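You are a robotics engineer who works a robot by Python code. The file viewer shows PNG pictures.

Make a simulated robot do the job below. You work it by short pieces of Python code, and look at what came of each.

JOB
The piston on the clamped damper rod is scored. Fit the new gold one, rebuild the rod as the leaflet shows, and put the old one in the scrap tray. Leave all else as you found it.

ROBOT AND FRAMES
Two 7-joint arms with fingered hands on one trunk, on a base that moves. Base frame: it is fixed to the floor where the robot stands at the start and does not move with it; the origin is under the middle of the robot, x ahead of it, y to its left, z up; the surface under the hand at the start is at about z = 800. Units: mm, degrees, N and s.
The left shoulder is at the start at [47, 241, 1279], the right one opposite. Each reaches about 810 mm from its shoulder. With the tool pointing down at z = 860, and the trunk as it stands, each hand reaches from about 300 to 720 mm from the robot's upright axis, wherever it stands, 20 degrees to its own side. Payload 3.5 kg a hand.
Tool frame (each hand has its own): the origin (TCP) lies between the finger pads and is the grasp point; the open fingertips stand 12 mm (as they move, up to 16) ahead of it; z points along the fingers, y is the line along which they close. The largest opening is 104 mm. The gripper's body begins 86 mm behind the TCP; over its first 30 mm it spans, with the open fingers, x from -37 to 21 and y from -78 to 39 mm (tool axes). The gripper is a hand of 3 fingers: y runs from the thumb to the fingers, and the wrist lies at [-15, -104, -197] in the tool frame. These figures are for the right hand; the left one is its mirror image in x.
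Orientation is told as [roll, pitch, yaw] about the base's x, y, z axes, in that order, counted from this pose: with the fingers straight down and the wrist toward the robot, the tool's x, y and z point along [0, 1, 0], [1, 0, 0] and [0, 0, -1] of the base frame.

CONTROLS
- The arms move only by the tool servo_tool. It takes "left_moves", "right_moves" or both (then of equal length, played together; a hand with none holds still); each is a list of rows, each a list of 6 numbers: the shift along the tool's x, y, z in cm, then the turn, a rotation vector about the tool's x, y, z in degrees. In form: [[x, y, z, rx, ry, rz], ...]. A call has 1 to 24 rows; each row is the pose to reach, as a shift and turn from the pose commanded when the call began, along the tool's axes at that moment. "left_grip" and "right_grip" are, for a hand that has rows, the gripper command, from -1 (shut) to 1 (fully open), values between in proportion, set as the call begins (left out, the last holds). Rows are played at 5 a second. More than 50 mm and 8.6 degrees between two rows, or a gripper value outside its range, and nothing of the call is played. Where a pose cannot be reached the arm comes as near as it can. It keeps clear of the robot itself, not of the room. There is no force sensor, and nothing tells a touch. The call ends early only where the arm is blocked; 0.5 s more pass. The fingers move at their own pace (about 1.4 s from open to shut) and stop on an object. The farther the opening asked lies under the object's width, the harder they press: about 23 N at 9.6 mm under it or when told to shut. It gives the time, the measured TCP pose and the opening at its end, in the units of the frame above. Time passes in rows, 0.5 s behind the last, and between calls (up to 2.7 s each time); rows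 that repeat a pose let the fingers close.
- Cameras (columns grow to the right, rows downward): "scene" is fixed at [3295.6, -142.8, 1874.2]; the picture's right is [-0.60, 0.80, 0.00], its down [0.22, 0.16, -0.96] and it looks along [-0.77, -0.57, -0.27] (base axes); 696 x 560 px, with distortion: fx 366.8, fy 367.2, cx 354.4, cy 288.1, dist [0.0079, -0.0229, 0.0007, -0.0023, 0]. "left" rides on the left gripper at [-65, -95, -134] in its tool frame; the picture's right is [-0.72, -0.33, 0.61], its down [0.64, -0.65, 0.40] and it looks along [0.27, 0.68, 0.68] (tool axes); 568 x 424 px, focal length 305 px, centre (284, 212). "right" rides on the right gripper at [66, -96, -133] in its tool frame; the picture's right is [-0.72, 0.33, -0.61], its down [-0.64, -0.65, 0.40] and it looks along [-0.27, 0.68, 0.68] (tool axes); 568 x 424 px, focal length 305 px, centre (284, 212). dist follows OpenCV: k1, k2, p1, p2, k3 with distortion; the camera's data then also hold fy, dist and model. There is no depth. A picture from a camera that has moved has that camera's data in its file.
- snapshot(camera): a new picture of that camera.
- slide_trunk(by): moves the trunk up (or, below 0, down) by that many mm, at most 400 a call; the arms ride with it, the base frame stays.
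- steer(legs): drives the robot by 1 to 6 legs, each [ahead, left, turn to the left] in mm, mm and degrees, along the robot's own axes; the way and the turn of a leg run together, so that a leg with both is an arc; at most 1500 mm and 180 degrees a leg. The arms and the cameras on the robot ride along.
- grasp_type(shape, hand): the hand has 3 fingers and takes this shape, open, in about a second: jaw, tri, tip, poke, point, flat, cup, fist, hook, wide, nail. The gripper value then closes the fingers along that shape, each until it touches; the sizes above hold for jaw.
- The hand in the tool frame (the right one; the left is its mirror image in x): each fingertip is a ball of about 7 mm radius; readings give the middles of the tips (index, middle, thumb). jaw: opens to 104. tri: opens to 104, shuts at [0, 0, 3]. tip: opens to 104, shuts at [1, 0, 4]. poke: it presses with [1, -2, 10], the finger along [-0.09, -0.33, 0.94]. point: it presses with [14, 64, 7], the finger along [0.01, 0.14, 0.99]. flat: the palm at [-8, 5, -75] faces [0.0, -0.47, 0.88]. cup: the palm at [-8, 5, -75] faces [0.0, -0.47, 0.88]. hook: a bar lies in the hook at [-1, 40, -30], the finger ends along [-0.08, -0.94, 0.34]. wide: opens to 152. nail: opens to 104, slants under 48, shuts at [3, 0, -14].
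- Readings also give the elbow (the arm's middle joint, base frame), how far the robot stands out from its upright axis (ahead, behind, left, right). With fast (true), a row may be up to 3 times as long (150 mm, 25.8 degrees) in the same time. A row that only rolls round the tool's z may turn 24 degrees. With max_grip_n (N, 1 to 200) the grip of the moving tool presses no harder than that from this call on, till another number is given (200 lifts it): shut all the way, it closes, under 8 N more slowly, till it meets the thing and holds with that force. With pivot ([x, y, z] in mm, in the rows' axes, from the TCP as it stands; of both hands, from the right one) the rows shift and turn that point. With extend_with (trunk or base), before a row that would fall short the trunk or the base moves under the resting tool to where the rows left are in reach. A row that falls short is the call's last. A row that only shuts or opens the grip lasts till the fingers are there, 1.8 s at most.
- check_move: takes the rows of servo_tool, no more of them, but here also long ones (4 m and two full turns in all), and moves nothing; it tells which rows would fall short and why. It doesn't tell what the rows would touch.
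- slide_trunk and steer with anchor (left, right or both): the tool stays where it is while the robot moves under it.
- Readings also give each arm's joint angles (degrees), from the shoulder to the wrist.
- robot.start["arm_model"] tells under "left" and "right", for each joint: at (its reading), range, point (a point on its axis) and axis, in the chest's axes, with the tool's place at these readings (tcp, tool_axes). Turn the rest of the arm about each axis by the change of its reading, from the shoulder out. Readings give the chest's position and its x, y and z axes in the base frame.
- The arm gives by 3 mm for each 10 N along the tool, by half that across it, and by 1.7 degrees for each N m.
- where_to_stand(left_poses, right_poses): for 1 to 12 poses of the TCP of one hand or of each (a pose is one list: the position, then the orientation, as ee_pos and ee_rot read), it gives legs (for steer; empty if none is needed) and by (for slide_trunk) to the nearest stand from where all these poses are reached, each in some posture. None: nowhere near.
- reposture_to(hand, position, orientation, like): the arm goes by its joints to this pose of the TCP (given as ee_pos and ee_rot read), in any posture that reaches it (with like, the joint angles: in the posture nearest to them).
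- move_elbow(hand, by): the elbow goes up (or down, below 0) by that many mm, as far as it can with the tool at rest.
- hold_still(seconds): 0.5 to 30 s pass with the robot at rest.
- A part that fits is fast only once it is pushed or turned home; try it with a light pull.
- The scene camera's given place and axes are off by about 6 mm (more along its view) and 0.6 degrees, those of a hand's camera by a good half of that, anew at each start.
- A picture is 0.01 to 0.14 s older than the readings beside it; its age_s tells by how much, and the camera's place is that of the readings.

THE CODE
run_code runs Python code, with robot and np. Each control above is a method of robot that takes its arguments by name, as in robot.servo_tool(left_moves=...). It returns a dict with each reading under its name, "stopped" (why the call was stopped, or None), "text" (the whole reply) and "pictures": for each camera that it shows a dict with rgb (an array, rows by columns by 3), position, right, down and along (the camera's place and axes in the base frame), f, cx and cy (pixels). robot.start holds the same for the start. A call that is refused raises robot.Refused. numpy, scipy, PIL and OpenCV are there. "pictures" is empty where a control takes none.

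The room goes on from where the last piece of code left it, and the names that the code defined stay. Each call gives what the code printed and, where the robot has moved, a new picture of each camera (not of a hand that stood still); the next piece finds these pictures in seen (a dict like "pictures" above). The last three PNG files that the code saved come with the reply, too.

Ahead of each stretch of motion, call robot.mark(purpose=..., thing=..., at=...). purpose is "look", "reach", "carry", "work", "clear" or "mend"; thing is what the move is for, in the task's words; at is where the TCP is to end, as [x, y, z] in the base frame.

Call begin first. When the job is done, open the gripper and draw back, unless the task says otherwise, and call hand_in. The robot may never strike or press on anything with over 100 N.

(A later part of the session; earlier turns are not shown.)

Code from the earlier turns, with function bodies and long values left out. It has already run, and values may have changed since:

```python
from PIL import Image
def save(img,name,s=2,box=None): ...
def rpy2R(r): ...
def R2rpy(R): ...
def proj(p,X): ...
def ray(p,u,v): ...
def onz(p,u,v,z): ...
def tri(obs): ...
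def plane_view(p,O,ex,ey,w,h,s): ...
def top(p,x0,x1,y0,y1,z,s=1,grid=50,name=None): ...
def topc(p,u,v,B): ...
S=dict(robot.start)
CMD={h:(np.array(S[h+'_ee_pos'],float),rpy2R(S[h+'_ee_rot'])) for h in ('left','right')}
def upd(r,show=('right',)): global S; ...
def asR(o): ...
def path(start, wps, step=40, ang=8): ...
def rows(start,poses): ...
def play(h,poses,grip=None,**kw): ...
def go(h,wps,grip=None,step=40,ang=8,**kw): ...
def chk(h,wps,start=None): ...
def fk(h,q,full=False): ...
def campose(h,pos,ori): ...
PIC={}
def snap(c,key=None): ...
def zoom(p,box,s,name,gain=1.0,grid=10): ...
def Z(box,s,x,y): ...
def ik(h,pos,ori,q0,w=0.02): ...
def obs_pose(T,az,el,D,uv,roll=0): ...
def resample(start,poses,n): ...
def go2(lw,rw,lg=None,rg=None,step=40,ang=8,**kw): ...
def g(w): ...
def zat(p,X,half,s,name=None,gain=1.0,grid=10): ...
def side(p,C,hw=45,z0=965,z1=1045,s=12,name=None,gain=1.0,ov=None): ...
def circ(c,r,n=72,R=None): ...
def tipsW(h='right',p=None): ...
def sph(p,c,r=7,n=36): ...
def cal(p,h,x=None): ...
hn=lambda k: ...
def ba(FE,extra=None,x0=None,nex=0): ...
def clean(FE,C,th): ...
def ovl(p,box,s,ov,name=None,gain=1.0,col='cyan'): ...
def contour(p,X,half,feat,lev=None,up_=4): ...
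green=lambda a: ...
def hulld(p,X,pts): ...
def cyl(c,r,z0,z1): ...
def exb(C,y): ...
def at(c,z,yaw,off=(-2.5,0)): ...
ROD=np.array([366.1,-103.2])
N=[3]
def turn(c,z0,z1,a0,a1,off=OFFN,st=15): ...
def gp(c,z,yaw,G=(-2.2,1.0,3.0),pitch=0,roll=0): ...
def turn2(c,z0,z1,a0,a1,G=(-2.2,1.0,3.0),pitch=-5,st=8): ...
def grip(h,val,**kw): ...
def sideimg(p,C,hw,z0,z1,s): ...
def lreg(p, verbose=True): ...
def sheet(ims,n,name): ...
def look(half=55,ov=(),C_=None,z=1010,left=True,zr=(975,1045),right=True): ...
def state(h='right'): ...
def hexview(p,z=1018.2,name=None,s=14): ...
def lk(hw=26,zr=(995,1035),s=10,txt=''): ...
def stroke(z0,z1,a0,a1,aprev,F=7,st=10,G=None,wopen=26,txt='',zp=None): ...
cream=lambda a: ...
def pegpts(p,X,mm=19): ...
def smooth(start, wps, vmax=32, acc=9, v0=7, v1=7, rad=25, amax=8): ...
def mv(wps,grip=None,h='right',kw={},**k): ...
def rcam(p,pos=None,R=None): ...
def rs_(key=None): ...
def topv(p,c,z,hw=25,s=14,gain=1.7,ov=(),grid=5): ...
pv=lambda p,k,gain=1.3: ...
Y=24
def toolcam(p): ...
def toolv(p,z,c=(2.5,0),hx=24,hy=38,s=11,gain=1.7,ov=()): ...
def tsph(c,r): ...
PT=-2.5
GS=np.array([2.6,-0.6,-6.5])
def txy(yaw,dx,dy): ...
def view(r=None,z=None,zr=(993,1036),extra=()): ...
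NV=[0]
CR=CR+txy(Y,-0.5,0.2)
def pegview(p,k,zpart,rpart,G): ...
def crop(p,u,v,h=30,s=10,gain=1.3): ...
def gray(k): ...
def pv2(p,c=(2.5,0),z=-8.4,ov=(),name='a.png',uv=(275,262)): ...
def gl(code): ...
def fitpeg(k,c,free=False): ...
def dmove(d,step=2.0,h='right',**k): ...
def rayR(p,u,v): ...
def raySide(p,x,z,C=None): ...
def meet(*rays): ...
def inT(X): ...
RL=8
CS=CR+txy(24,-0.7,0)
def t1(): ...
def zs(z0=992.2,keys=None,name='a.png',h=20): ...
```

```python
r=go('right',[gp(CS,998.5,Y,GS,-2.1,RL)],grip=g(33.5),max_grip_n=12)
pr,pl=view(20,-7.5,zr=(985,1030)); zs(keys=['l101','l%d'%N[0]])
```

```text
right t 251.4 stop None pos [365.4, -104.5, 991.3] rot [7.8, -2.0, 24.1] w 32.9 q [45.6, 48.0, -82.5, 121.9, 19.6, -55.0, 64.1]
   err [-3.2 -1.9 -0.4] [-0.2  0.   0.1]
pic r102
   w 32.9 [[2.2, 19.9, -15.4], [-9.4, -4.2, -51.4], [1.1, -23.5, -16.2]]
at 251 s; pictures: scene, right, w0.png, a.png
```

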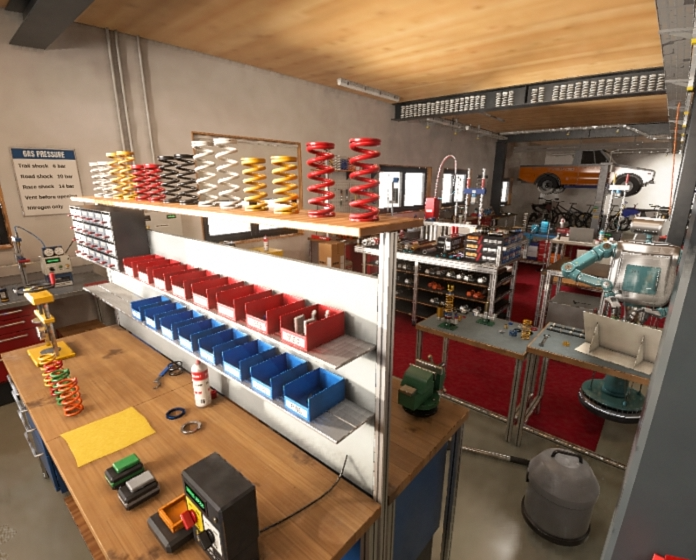

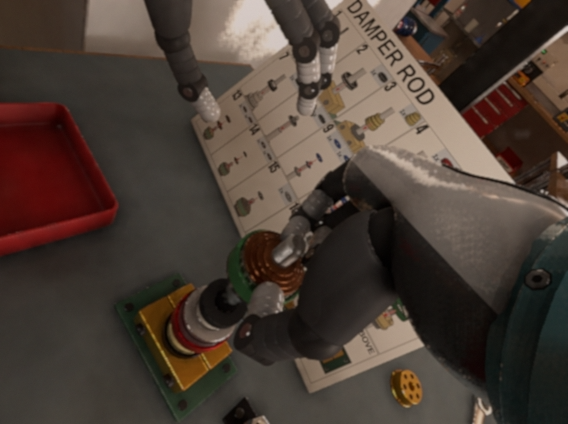

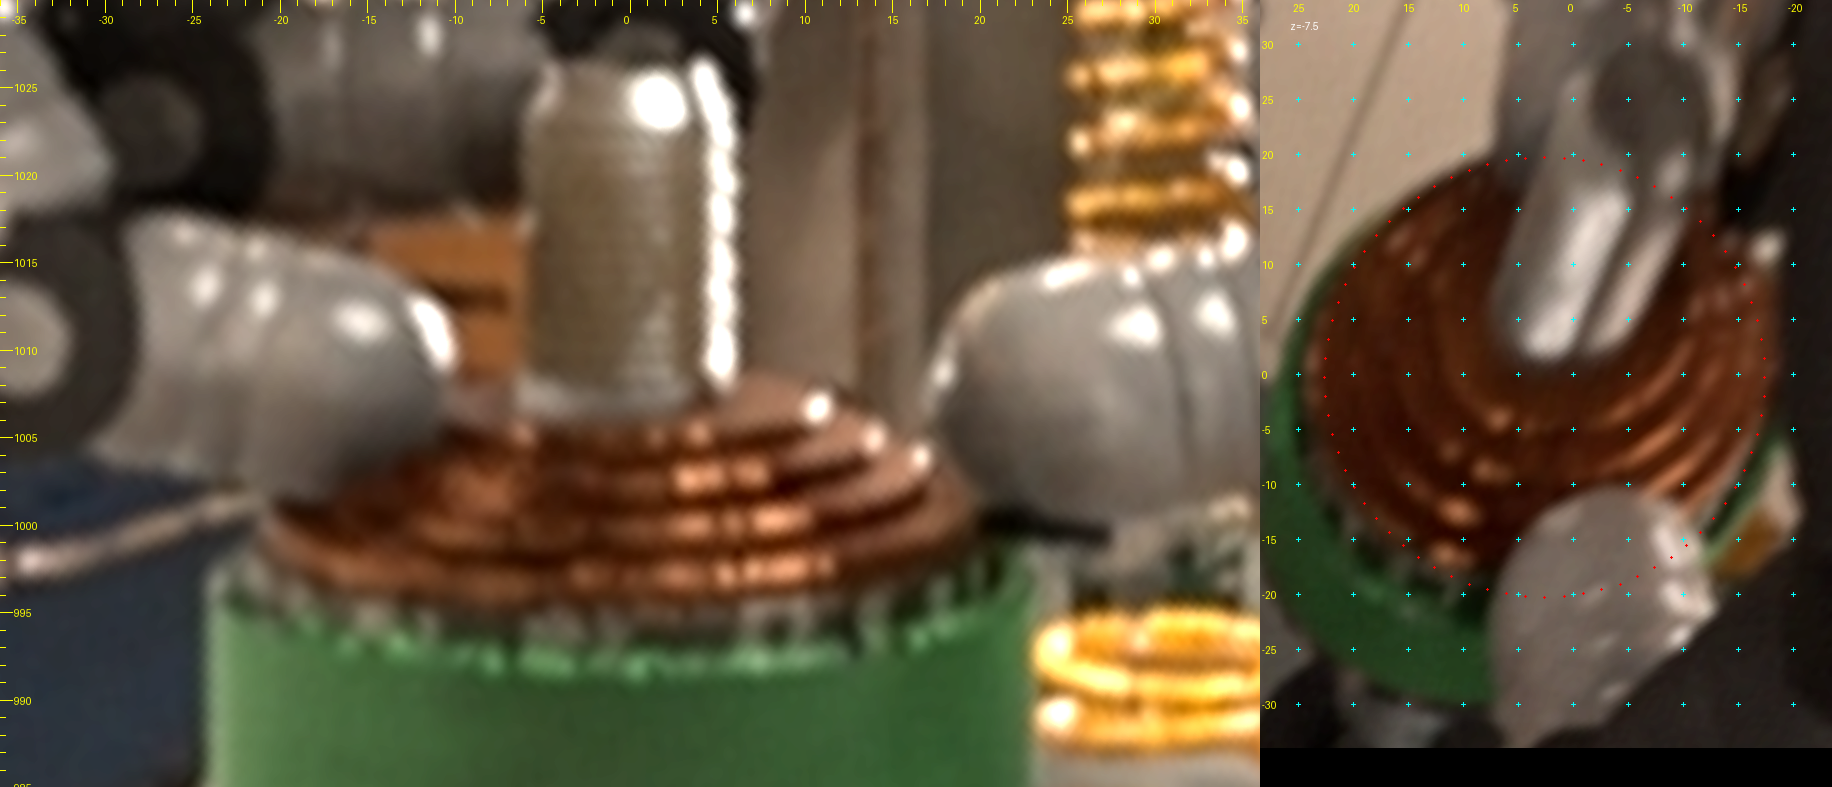

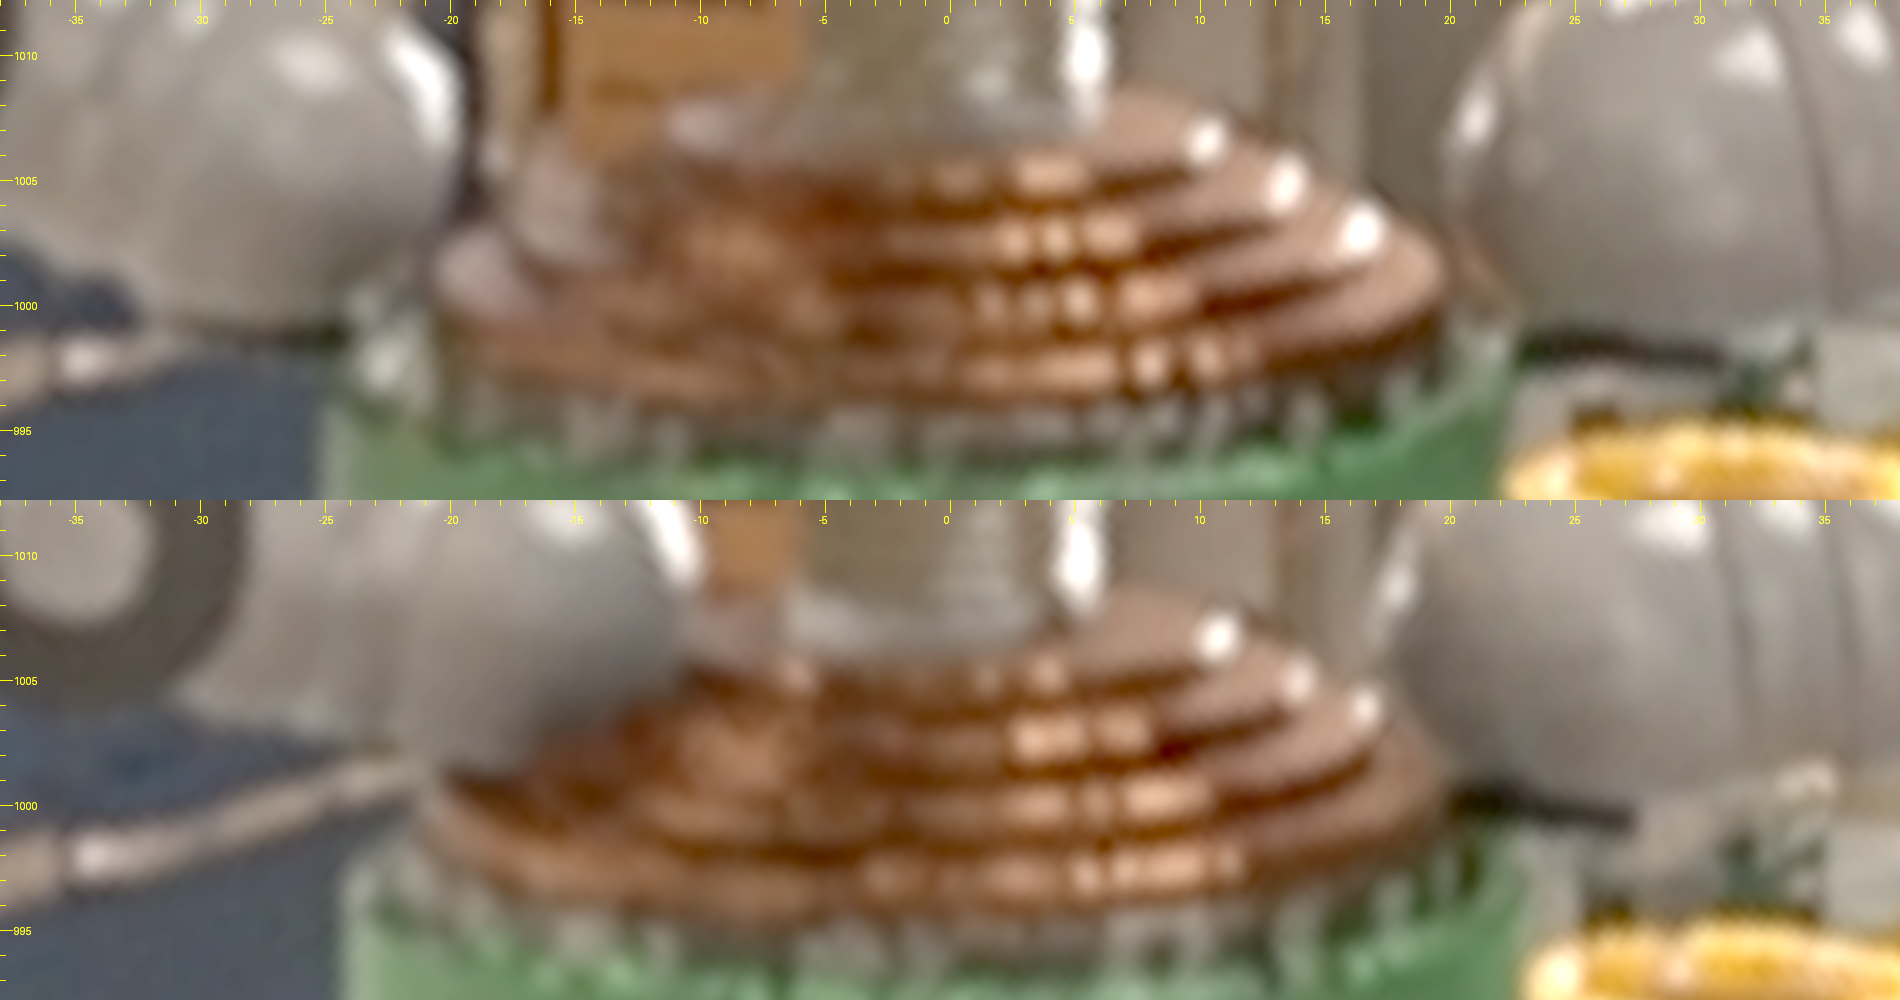

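```python
print(state()); pr,pl=view(20,-7.5,zr=(985,1030)); zs(keys=['l102','l%d'%N[0]])
```

```text
[[ 384.  -95. 1008.]
 [ 369. -121. 1041.]
 [ 346. -115. 1006.]]
pic r103
   w 32.9 [[2.2, 19.9, -15.4], [-9.4, -4.2, -51.4], [1.1, -23.5, -16.2]]
at 251 s; pictures: scene, w1.png, a.png
```

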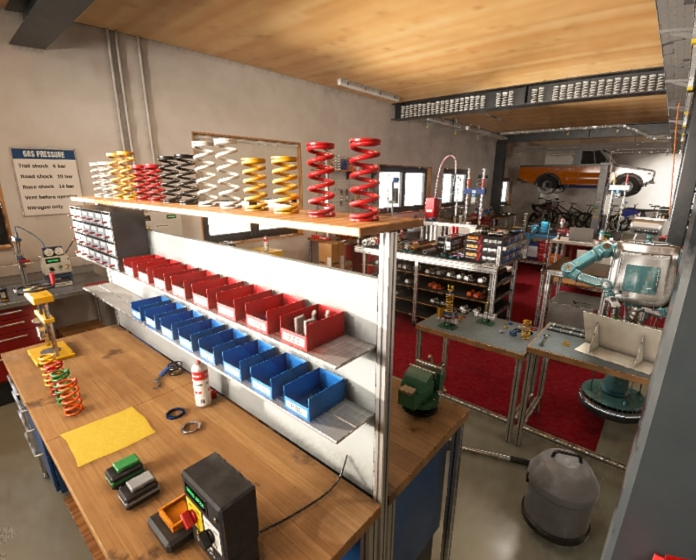

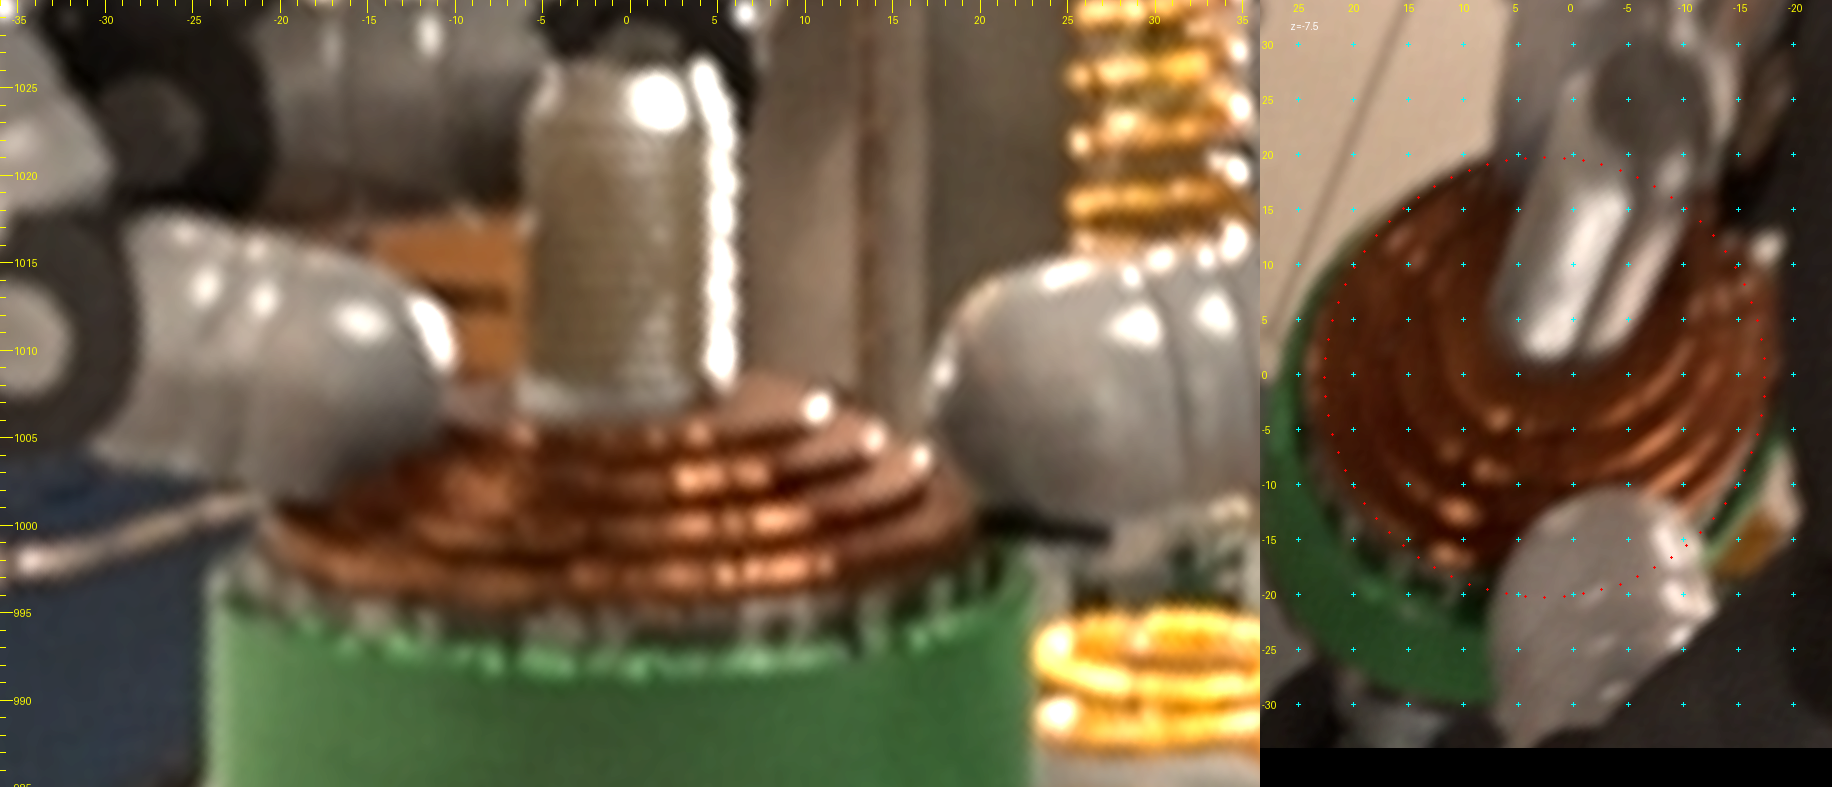

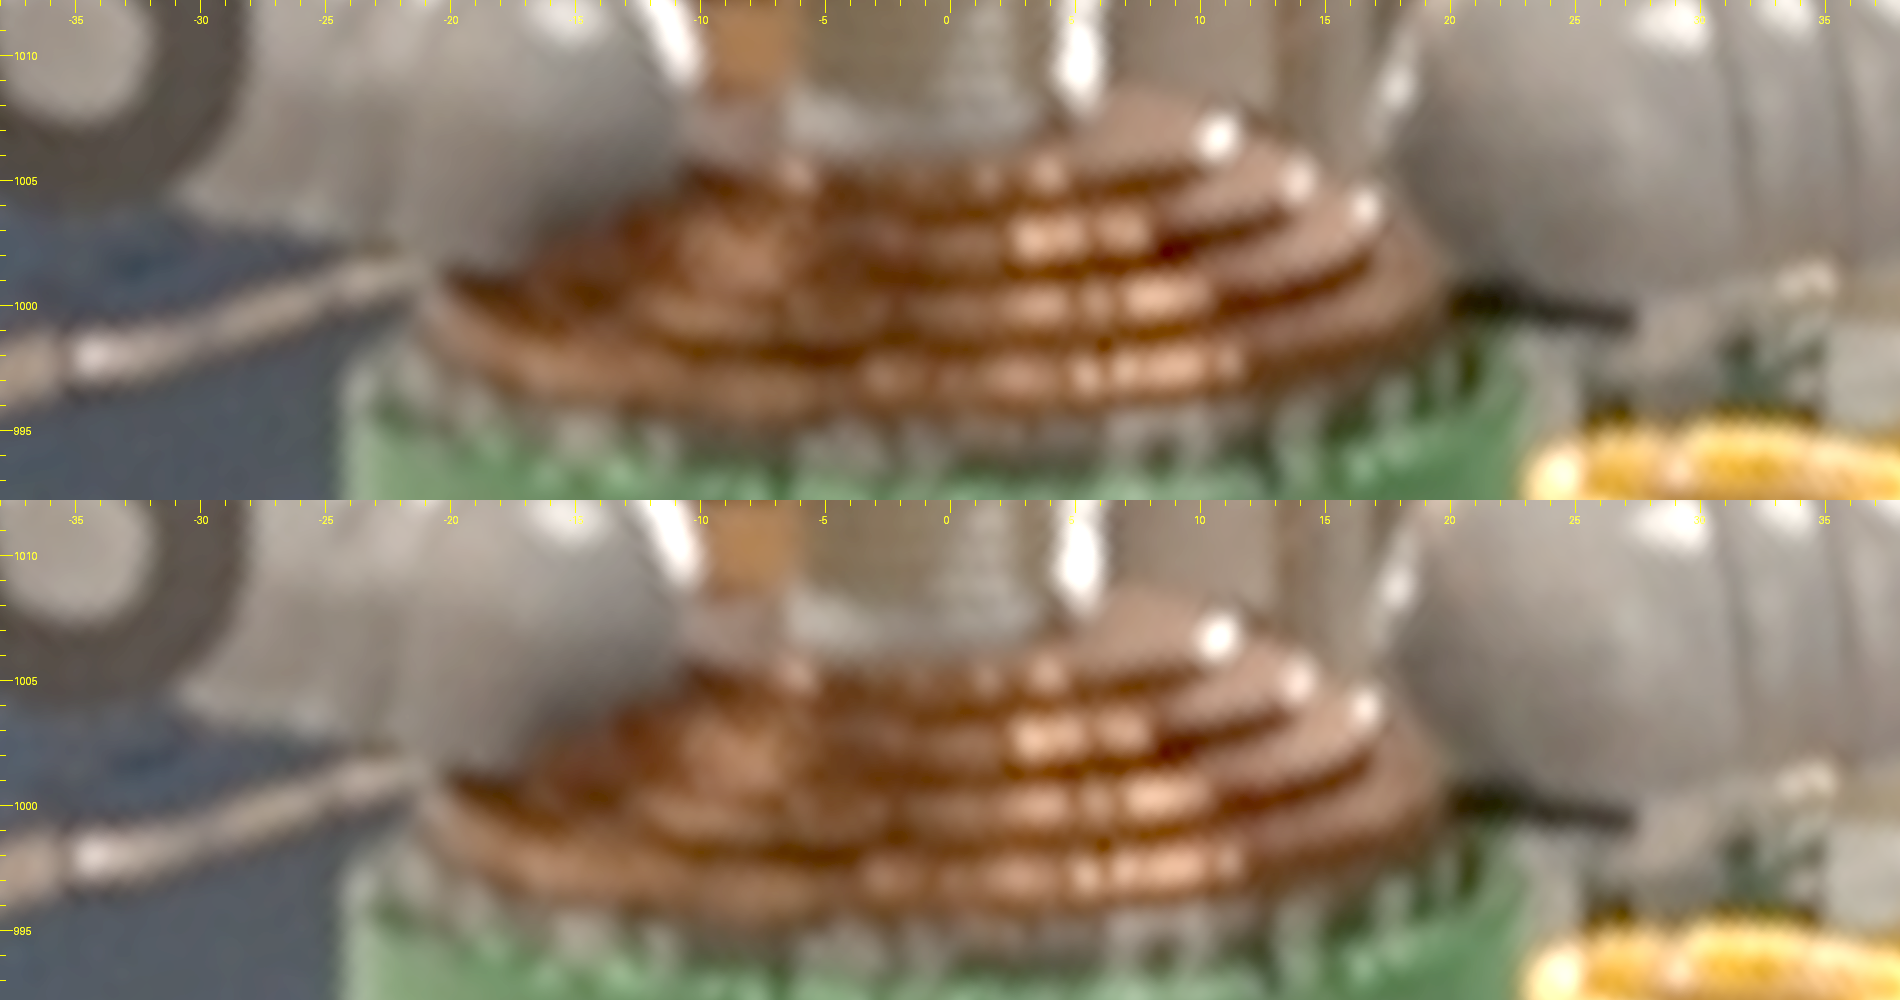

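```python
def t1():
    c=np.array([[470,-350,800.],[380,-330,800],[583,-346,800],[470,-420,800]])
    best=[]
    for k,p in PIC.items():
        if 'along' not in p or 'dist' in p: continue
        u,z=proj(p,c)
        if (z>0).all() and (u[:,0]>0).all() and (u[:,0]<568).all() and (u[:,1]>0).all() and (u[:,1]<424).all(): best.append((k,round(float(z.mean())),np.round(u.mean(0))))
    print(best)
t1(); print(list(PIC)[:30])
```

```text
[('r0', 456, array([129., 297.])), ('r88', 341, array([426., 319.])), ('r89', 325, array([449., 314.])), ('r90', 325, array([449., 314.])), ('r91', 325, array([449., 314.])), ('r92', 326, array([448., 314.])), ('r93', 323, array([448., 315.]))]
['r1', 'r0', 'r2', 'l2', 'l0', 'r4', 'l4', 'r5', 'l5', 'r6', 'l6', 'r7', 'l7', 'r8', 'l8', 'r9', 'l9', 'r10', 'l10', 'r11', 'l11', 'r12', 'l12', 'r13', 'l13', 'r14', 'l14', 'r15', 'l15', 'r16']
at 251 s; pictures: none, as the robot has not moved
```

```python
def t1():
    ims=[top(PIC[k] if 'cmd' not in PIC[k] else rcam(PIC[k]),180,720,-540,-20,800,1.2,grid=50) for k in ('r0','r1','r97')]
    sheet([i.point(lambda v:min(255,v*1.4)) for i in ims],3,'a.png')
t1()
```

```text
at 251 s; pictures: a.png
```

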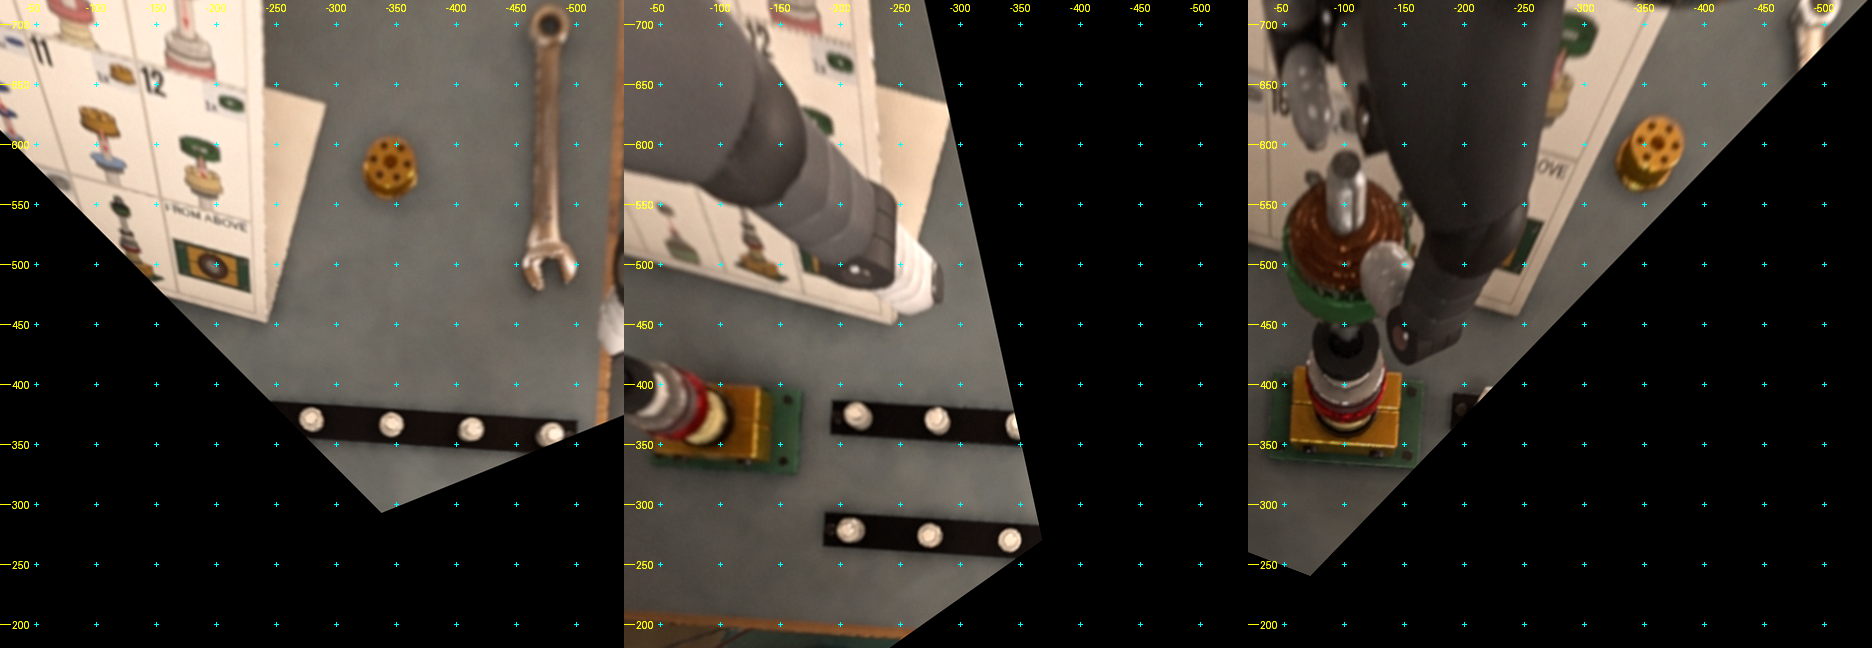

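```python
GJ=(-1.8,0.5,3.3)
def t1():
    for nm,c,yaws in (('old',(455,-345),(24,-20,-66,69)),('band',(430,-415),(24,0)),('new',(583,-346),(24,0,-30))):
        for yw in yaws:
            r=robot.check_move(right_moves=rows(CMD['right'],[(lambda w:(w[0],rpy2R(w[1])))(gp(c,z,yw,GJ)) for z in (1040,900,810)]))
            print(nm,yw,r['text'].split('right fingertips')[0].replace('\n',' | ')[:330])
t1()
```

```text
old 24 every row is in reach | 
old -20 every row is in reach | 
old -66 every row is in reach | 
old 69 right hand would fall short: row 3 (row 3: the arm is stretched; short by 12.0 mm and 0.0 degrees; the last pose is in reach with the trunk moved by -100.0 mm; with extend_with the robot looks for a place from which the rows are in reach) | 
band 24 every row is in reach | 
band 0 every row is in reach | 
new 24 right hand would fall short: row 3 (row 3: the arm is stretched; short by 66.0 mm and 0.0 degrees; the last pose is in reach with the trunk moved by -150.0 mm; with extend_with the robot looks for a place from which the rows are in reach) | 
new 0 right hand would fall short: row 3 (row 3: the arm is stretched; short by 29.0 mm and 0.0 degrees; the last pose is in reach with the trunk moved by -100.0 mm; with extend_with the robot looks for a place from which the rows are in reach) | 
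new -30 right hand would fall short: row 3 (row 3: the arm is stretched; short by 22.0 mm and 0.0 degrees; the last pose is in reach with the trunk moved by -100.0 mm; with extend_with the robot looks for a place from which the rows are in reach) |
at 251 s; pictures: scene
```

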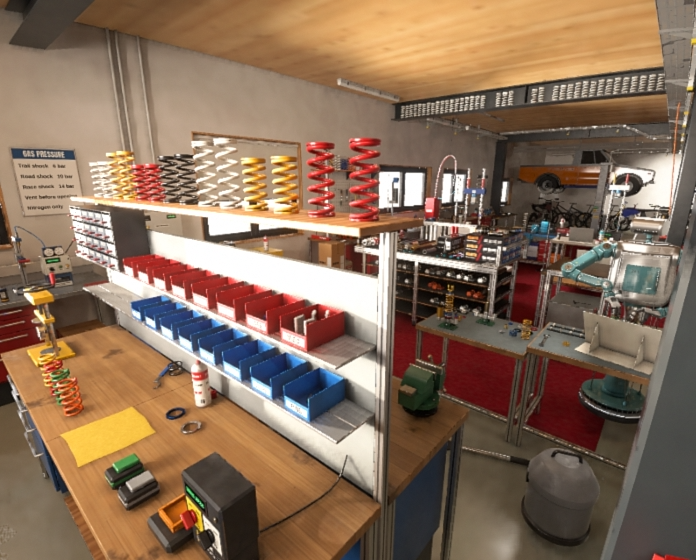

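```python
robot.mark(purpose='clear',thing='copper shims',at=list(gp(CS,1047,Y,GS,0,0)[0]))
r=grip('right',g(45),max_grip_n=200)
r=mv([gp(CS,1020,Y,GS,PT,RL),gp(CR,1048,Y,GS,0,0)],vmax=16,acc=5,v0=4,v1=6,rad=8)
robot.mark(purpose='reach',thing='green band',at=list(gp(CR,991.5,Y,GJ)[0]))
r=robot.grasp_type(shape='jaw',hand='right'); upd(r,('right',)); print(r['right_fingertips'],r['right_ee_pos'],CMD['right'][0])
r=mv([gp(CR,1025,Y,GJ),gp(CR,1003,Y,GJ)],grip=g(62),vmax=10,acc=4,v0=4,v1=4,rad=8)
def viewj(z,r=23.5,zr=(972,1030),G=GJ):
    pr=rs_(); pl=lreg(snap('left','l%d'%N[0]),False)
    a=side(pl,ROD,46,zr[0],zr[1],13,None,gain=1.5)
    b=toolv(pr,z,c=(-2,0),hx=34,hy=42,s=9,ov=[circ([G[0],G[1],z],r),circ([G[0],G[1],z],6,24)])
    im=Image.new('RGB',(a.width+b.width,max(a.height,b.height))); im.paste(a,(0,0)); im.paste(b,(a.width,0))
    NV[0]+=1; im.save('w%d.png'%(NV[0]%3)); print('   w',S['right_gripper_width'],S['right_fingertips']); return pr,pl
pr,pl=viewj(3.3+2.3,20)
```

```text
right t 252.8 stop None pos [367.8, -103.6, 991.5] rot [7.8, -2.0, 24.1] w 46.0 q [45.6, 47.8, -82.5, 121.7, 19.5, -55.0, 64.1]
   tips [[0.6, 30.0, -13.5], [-8.4, -4.2, -47.6], [1.3, -31.6, -13.8]] [[395.2, -92.7, 1006.0], [368.5, -119.5, 1037.3], [338.8, -117.2, 1004.2]]
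right t 254.3 stop None pos [369.0, -104.5, 1041.2] rot [-0.1, -0.1, 24.1] w 44.2 q [52.3, 44.8, -81.3, 128.9, 24.2, -72.6, 61.8]
   err [ 0.5 -1.6 -0.3] [-0.1 -0.1  0.1]
right t 255.2 stop None pos [369.2, -104.6, 1041.3] rot [-0.1, -0.1, 24.1] w 93.5 q [52.4, 44.9, -81.3, 128.9, 24.3, -72.5, 61.8]
[[5.8, 58.1, 3.2], [-11.2, 54.3, 4.4], [1.5, -59.1, 1.9]] [369.2, -104.6, 1041.3] [ 368.4858702  -102.90398754 1041.5       ]
right t 256.6 stop None pos [363.7, -99.8, 1006.0] rot [-0.1, -0.1, 24.2] w 60.7 q [49.2, 43.4, -84.5, 125.1, 18.6, -69.1, 63.5]
   err [-2.  -0.5 -0.3] [-0.1 -0.1  0.2]
pic r104
   w 60.7 [[6.0, 38.5, 3.7], [-10.4, 38.2, 4.2], [-0.4, -38.1, 2.8]]
at 257 s; pictures: scene, right, w2.png
```

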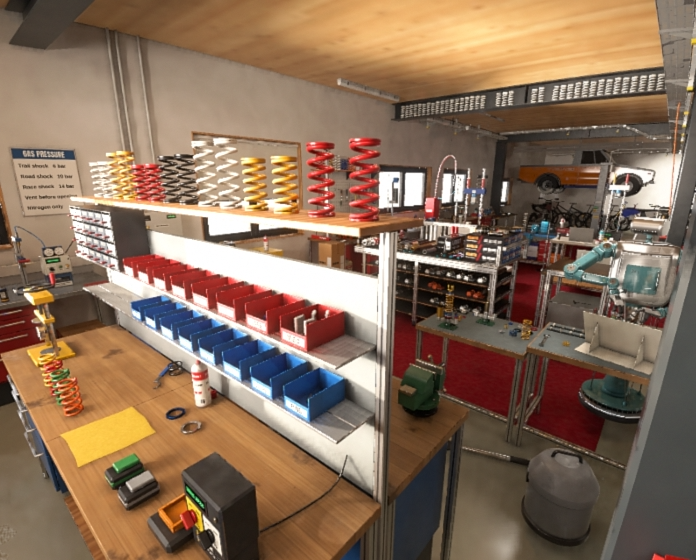

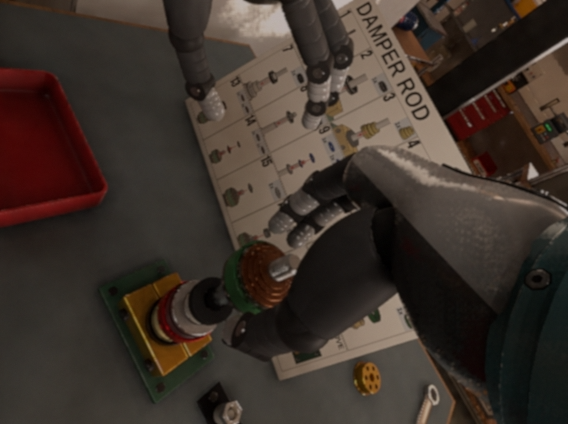

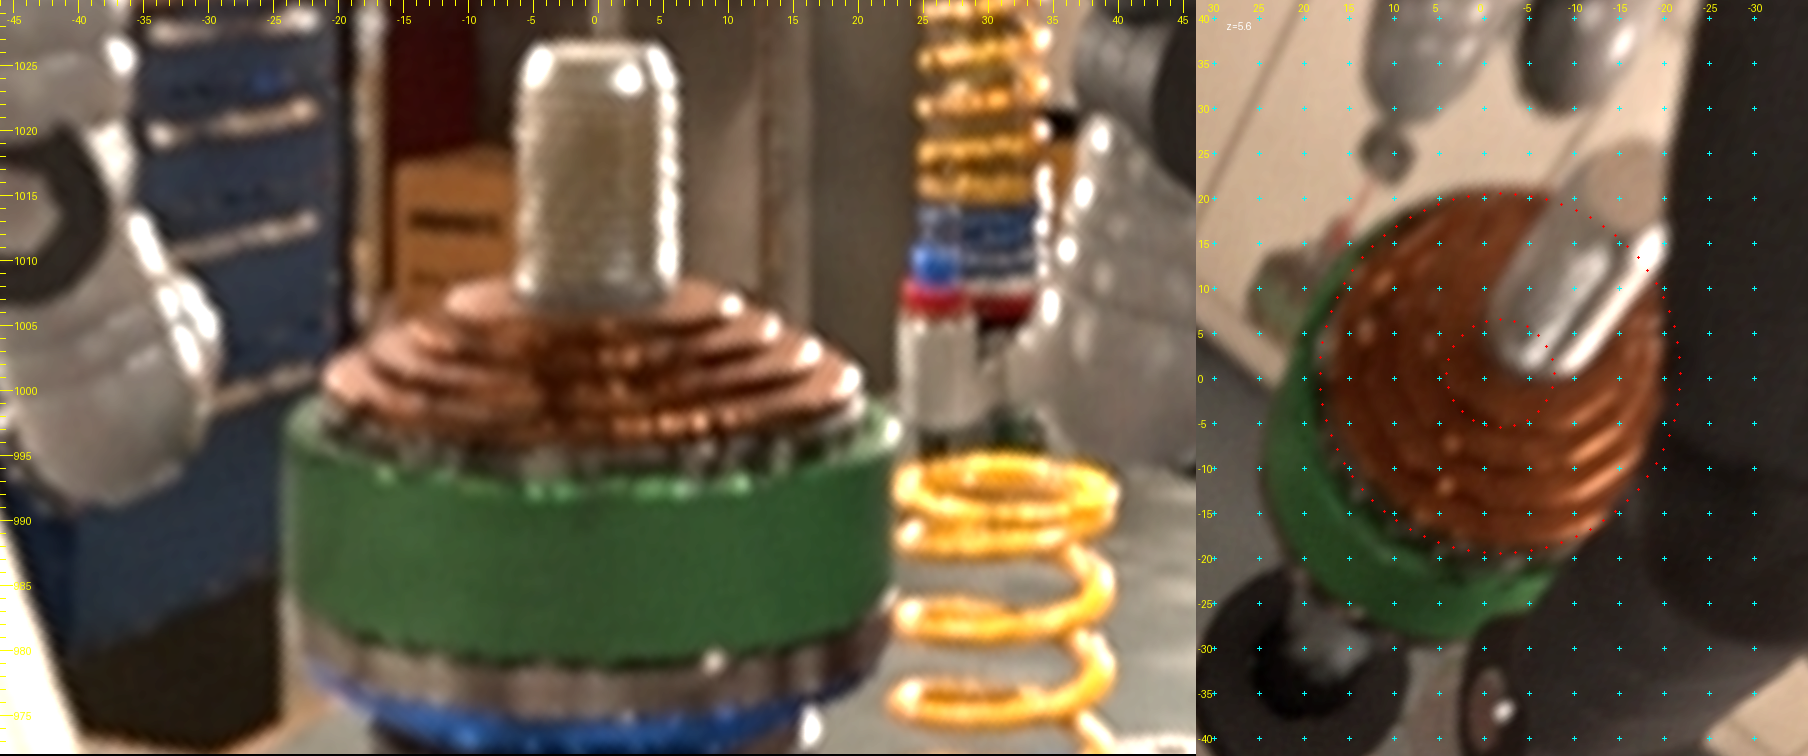

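```python
def t1():
    T=CMD['right'][0]+np.array(S['right_fingertips'])@CMD['right'][1].T; print(T)
    ov=[]
    for t_ in T:
        a_=np.arange(36)*np.pi/18; e_=np.r_[txy(24,0,1),0]
        ov.append(t_+7*(np.cos(a_)[:,None]*e_+np.sin(a_)[:,None]*np.array([0,0,1.])))
    side(pl,ROD,62,975,1040,15,'a.png',gain=1.5,ov=ov)
t1()
```

```text
[[ 398.42240923  -78.19116433 1002.6       ]
 [ 404.81882654  -93.29533083 1002.1       ]
 [ 331.04794169 -115.19388212 1003.5       ]]
at 257 s; pictures: a.png
```

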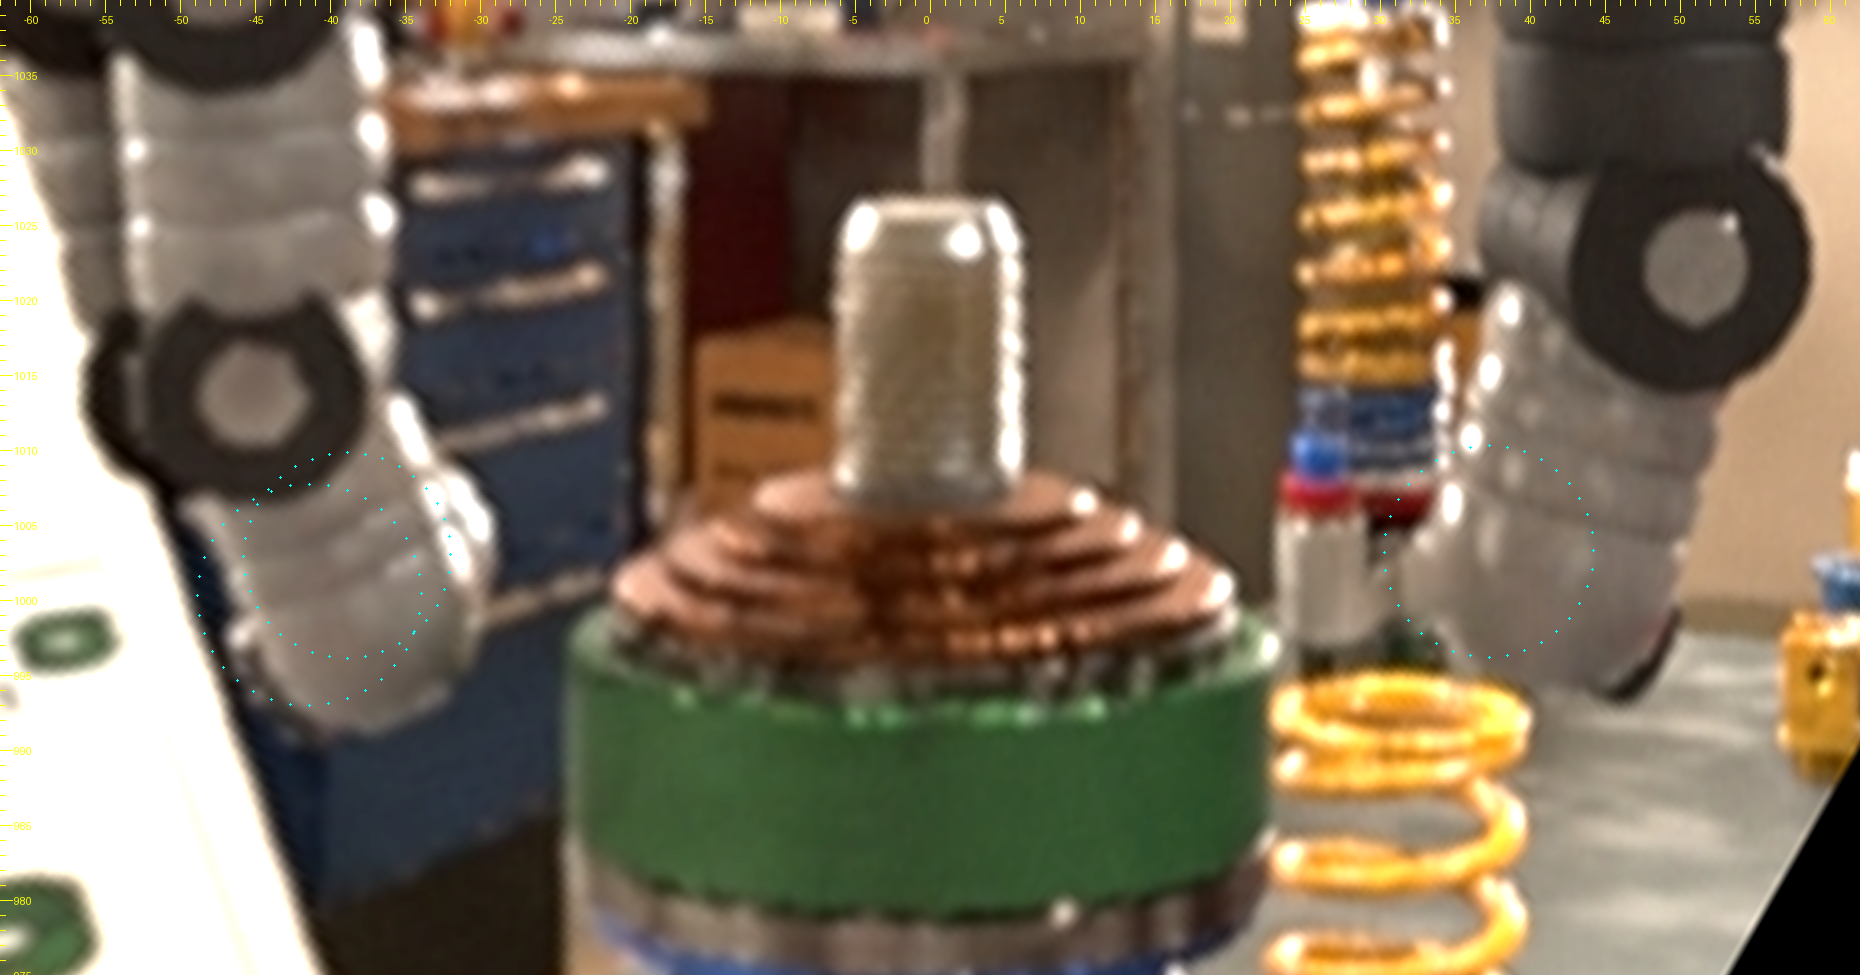

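```python
r=mv([gp(CR,994.3,Y,GJ)],grip=g(54),vmax=5,acc=3,v0=3,v1=3)
r=grip('right',-1,max_grip_n=2.5)
pr,pl=viewj(3.3-3,23.5)
```

```text
right t 257.7 stop None pos [364.6, -100.1, 996.9] rot [-0.1, -0.1, 24.2] w 52.9 q [48.4, 43.0, -84.7, 123.7, 17.6, -67.8, 63.5]
   err [-1.1 -0.8 -0.7] [-0.1 -0.1  0.2]
right t 258.9 stop None pos [364.7, -100.0, 997.1] rot [-0.1, -0.1, 24.2] w 39.2 q [48.4, 43.0, -84.7, 123.7, 17.6, -67.9, 63.5]
   tips [[6.0, 26.0, 3.7], [-11.1, 27.1, 4.0], [-0.1, -28.4, 2.9]] [[386.0, -83.9, 993.4], [394.0, -99.0, 993.2], [338.8, -111.7, 994.2]]
pic r105
   w 39.2 [[6.0, 26.0, 3.7], [-11.1, 27.1, 4.0], [-0.1, -28.4, 2.9]]
at 259 s; pictures: scene, right, w0.png
```

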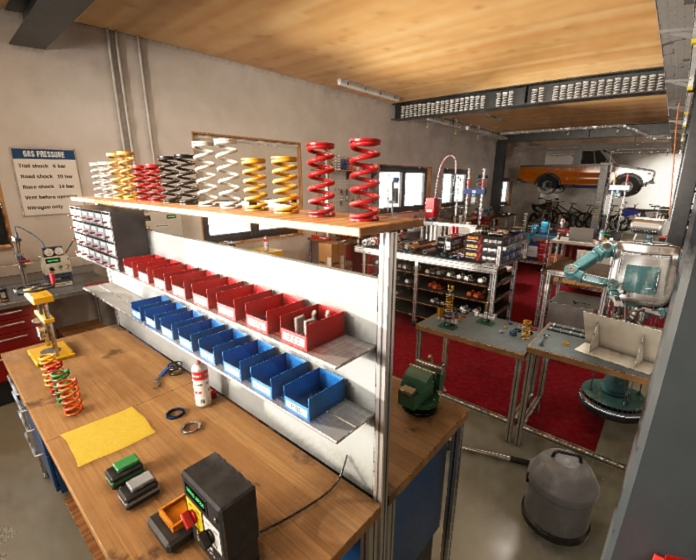

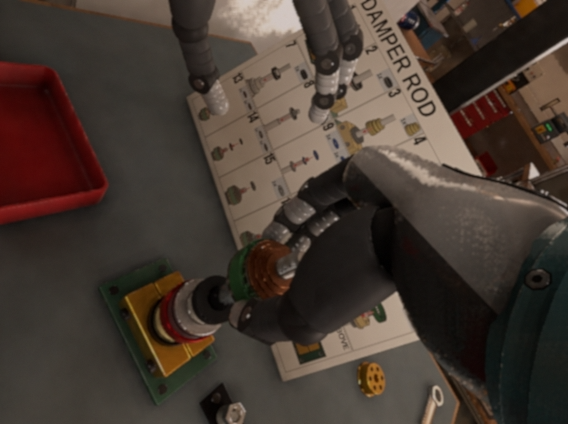

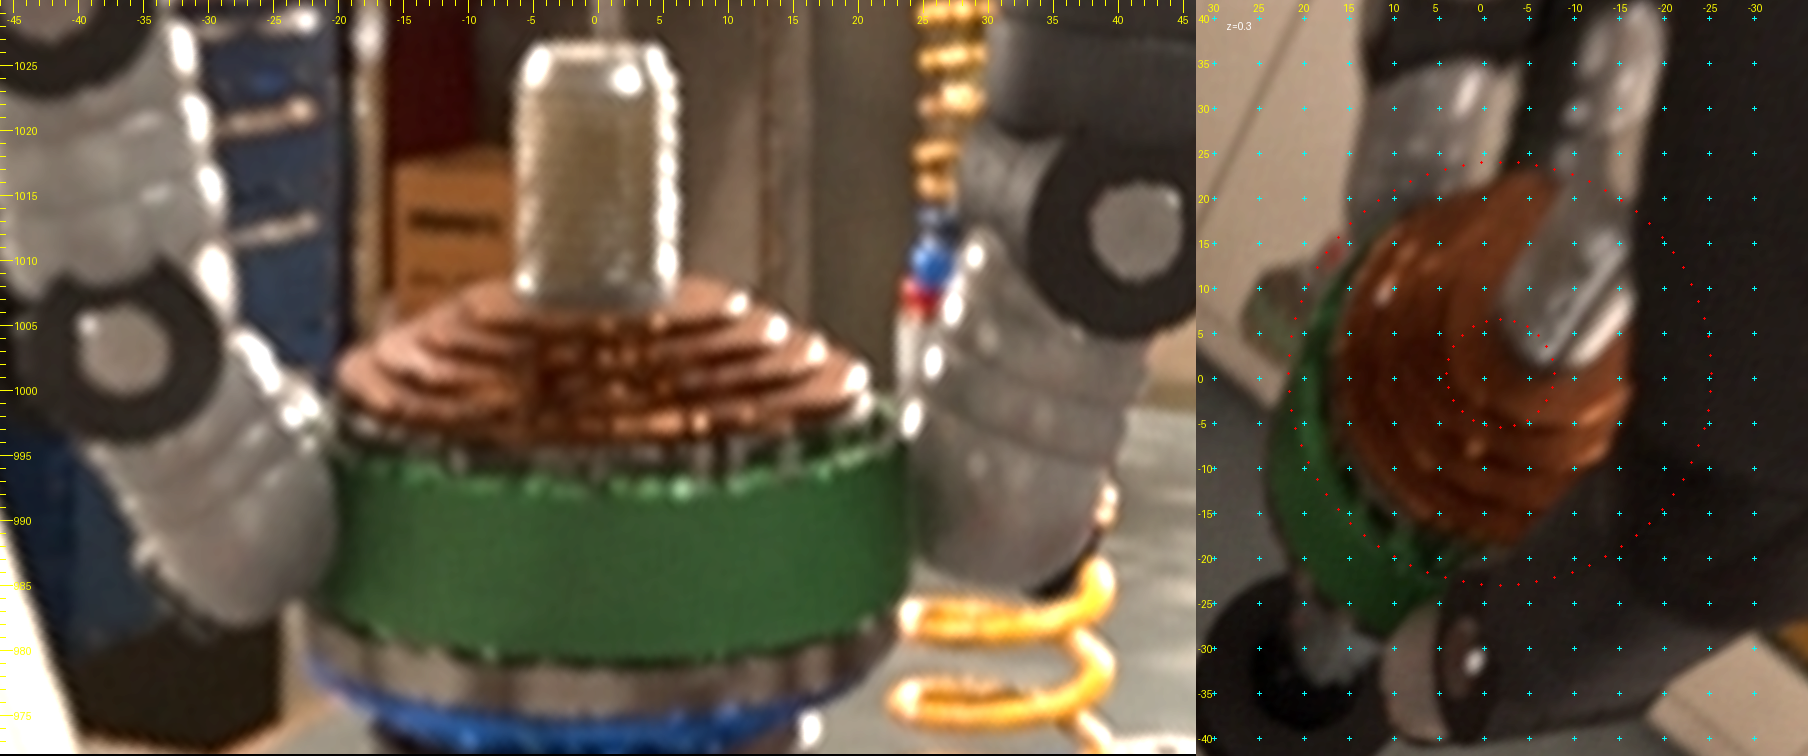

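```python
robot.mark(purpose='carry',thing='green band',at=list(gp((430,-415),809,Y,GJ)[0]))
r=mv([gp(CR,1008,Y,GJ)],vmax=3.5,acc=1,v0=1.5,v1=3)
pr,pl=viewj(3.3-3,23.5)
```

```text
right t 260.2 stop None pos [364.5, -100.5, 1009.4] rot [-0.1, -0.1, 24.1] w 37.0 q [49.4, 43.3, -83.9, 125.6, 19.2, -69.7, 63.2]
   err [-1.2 -1.2 -1.9] [-0.1 -0.1  0.1]
pic r106
   w 37.0 [[5.7, 24.5, 2.9], [-11.3, 26.0, 3.6], [1.4, -25.7, 3.2]]
at 260 s; pictures: scene, right, w1.png
```

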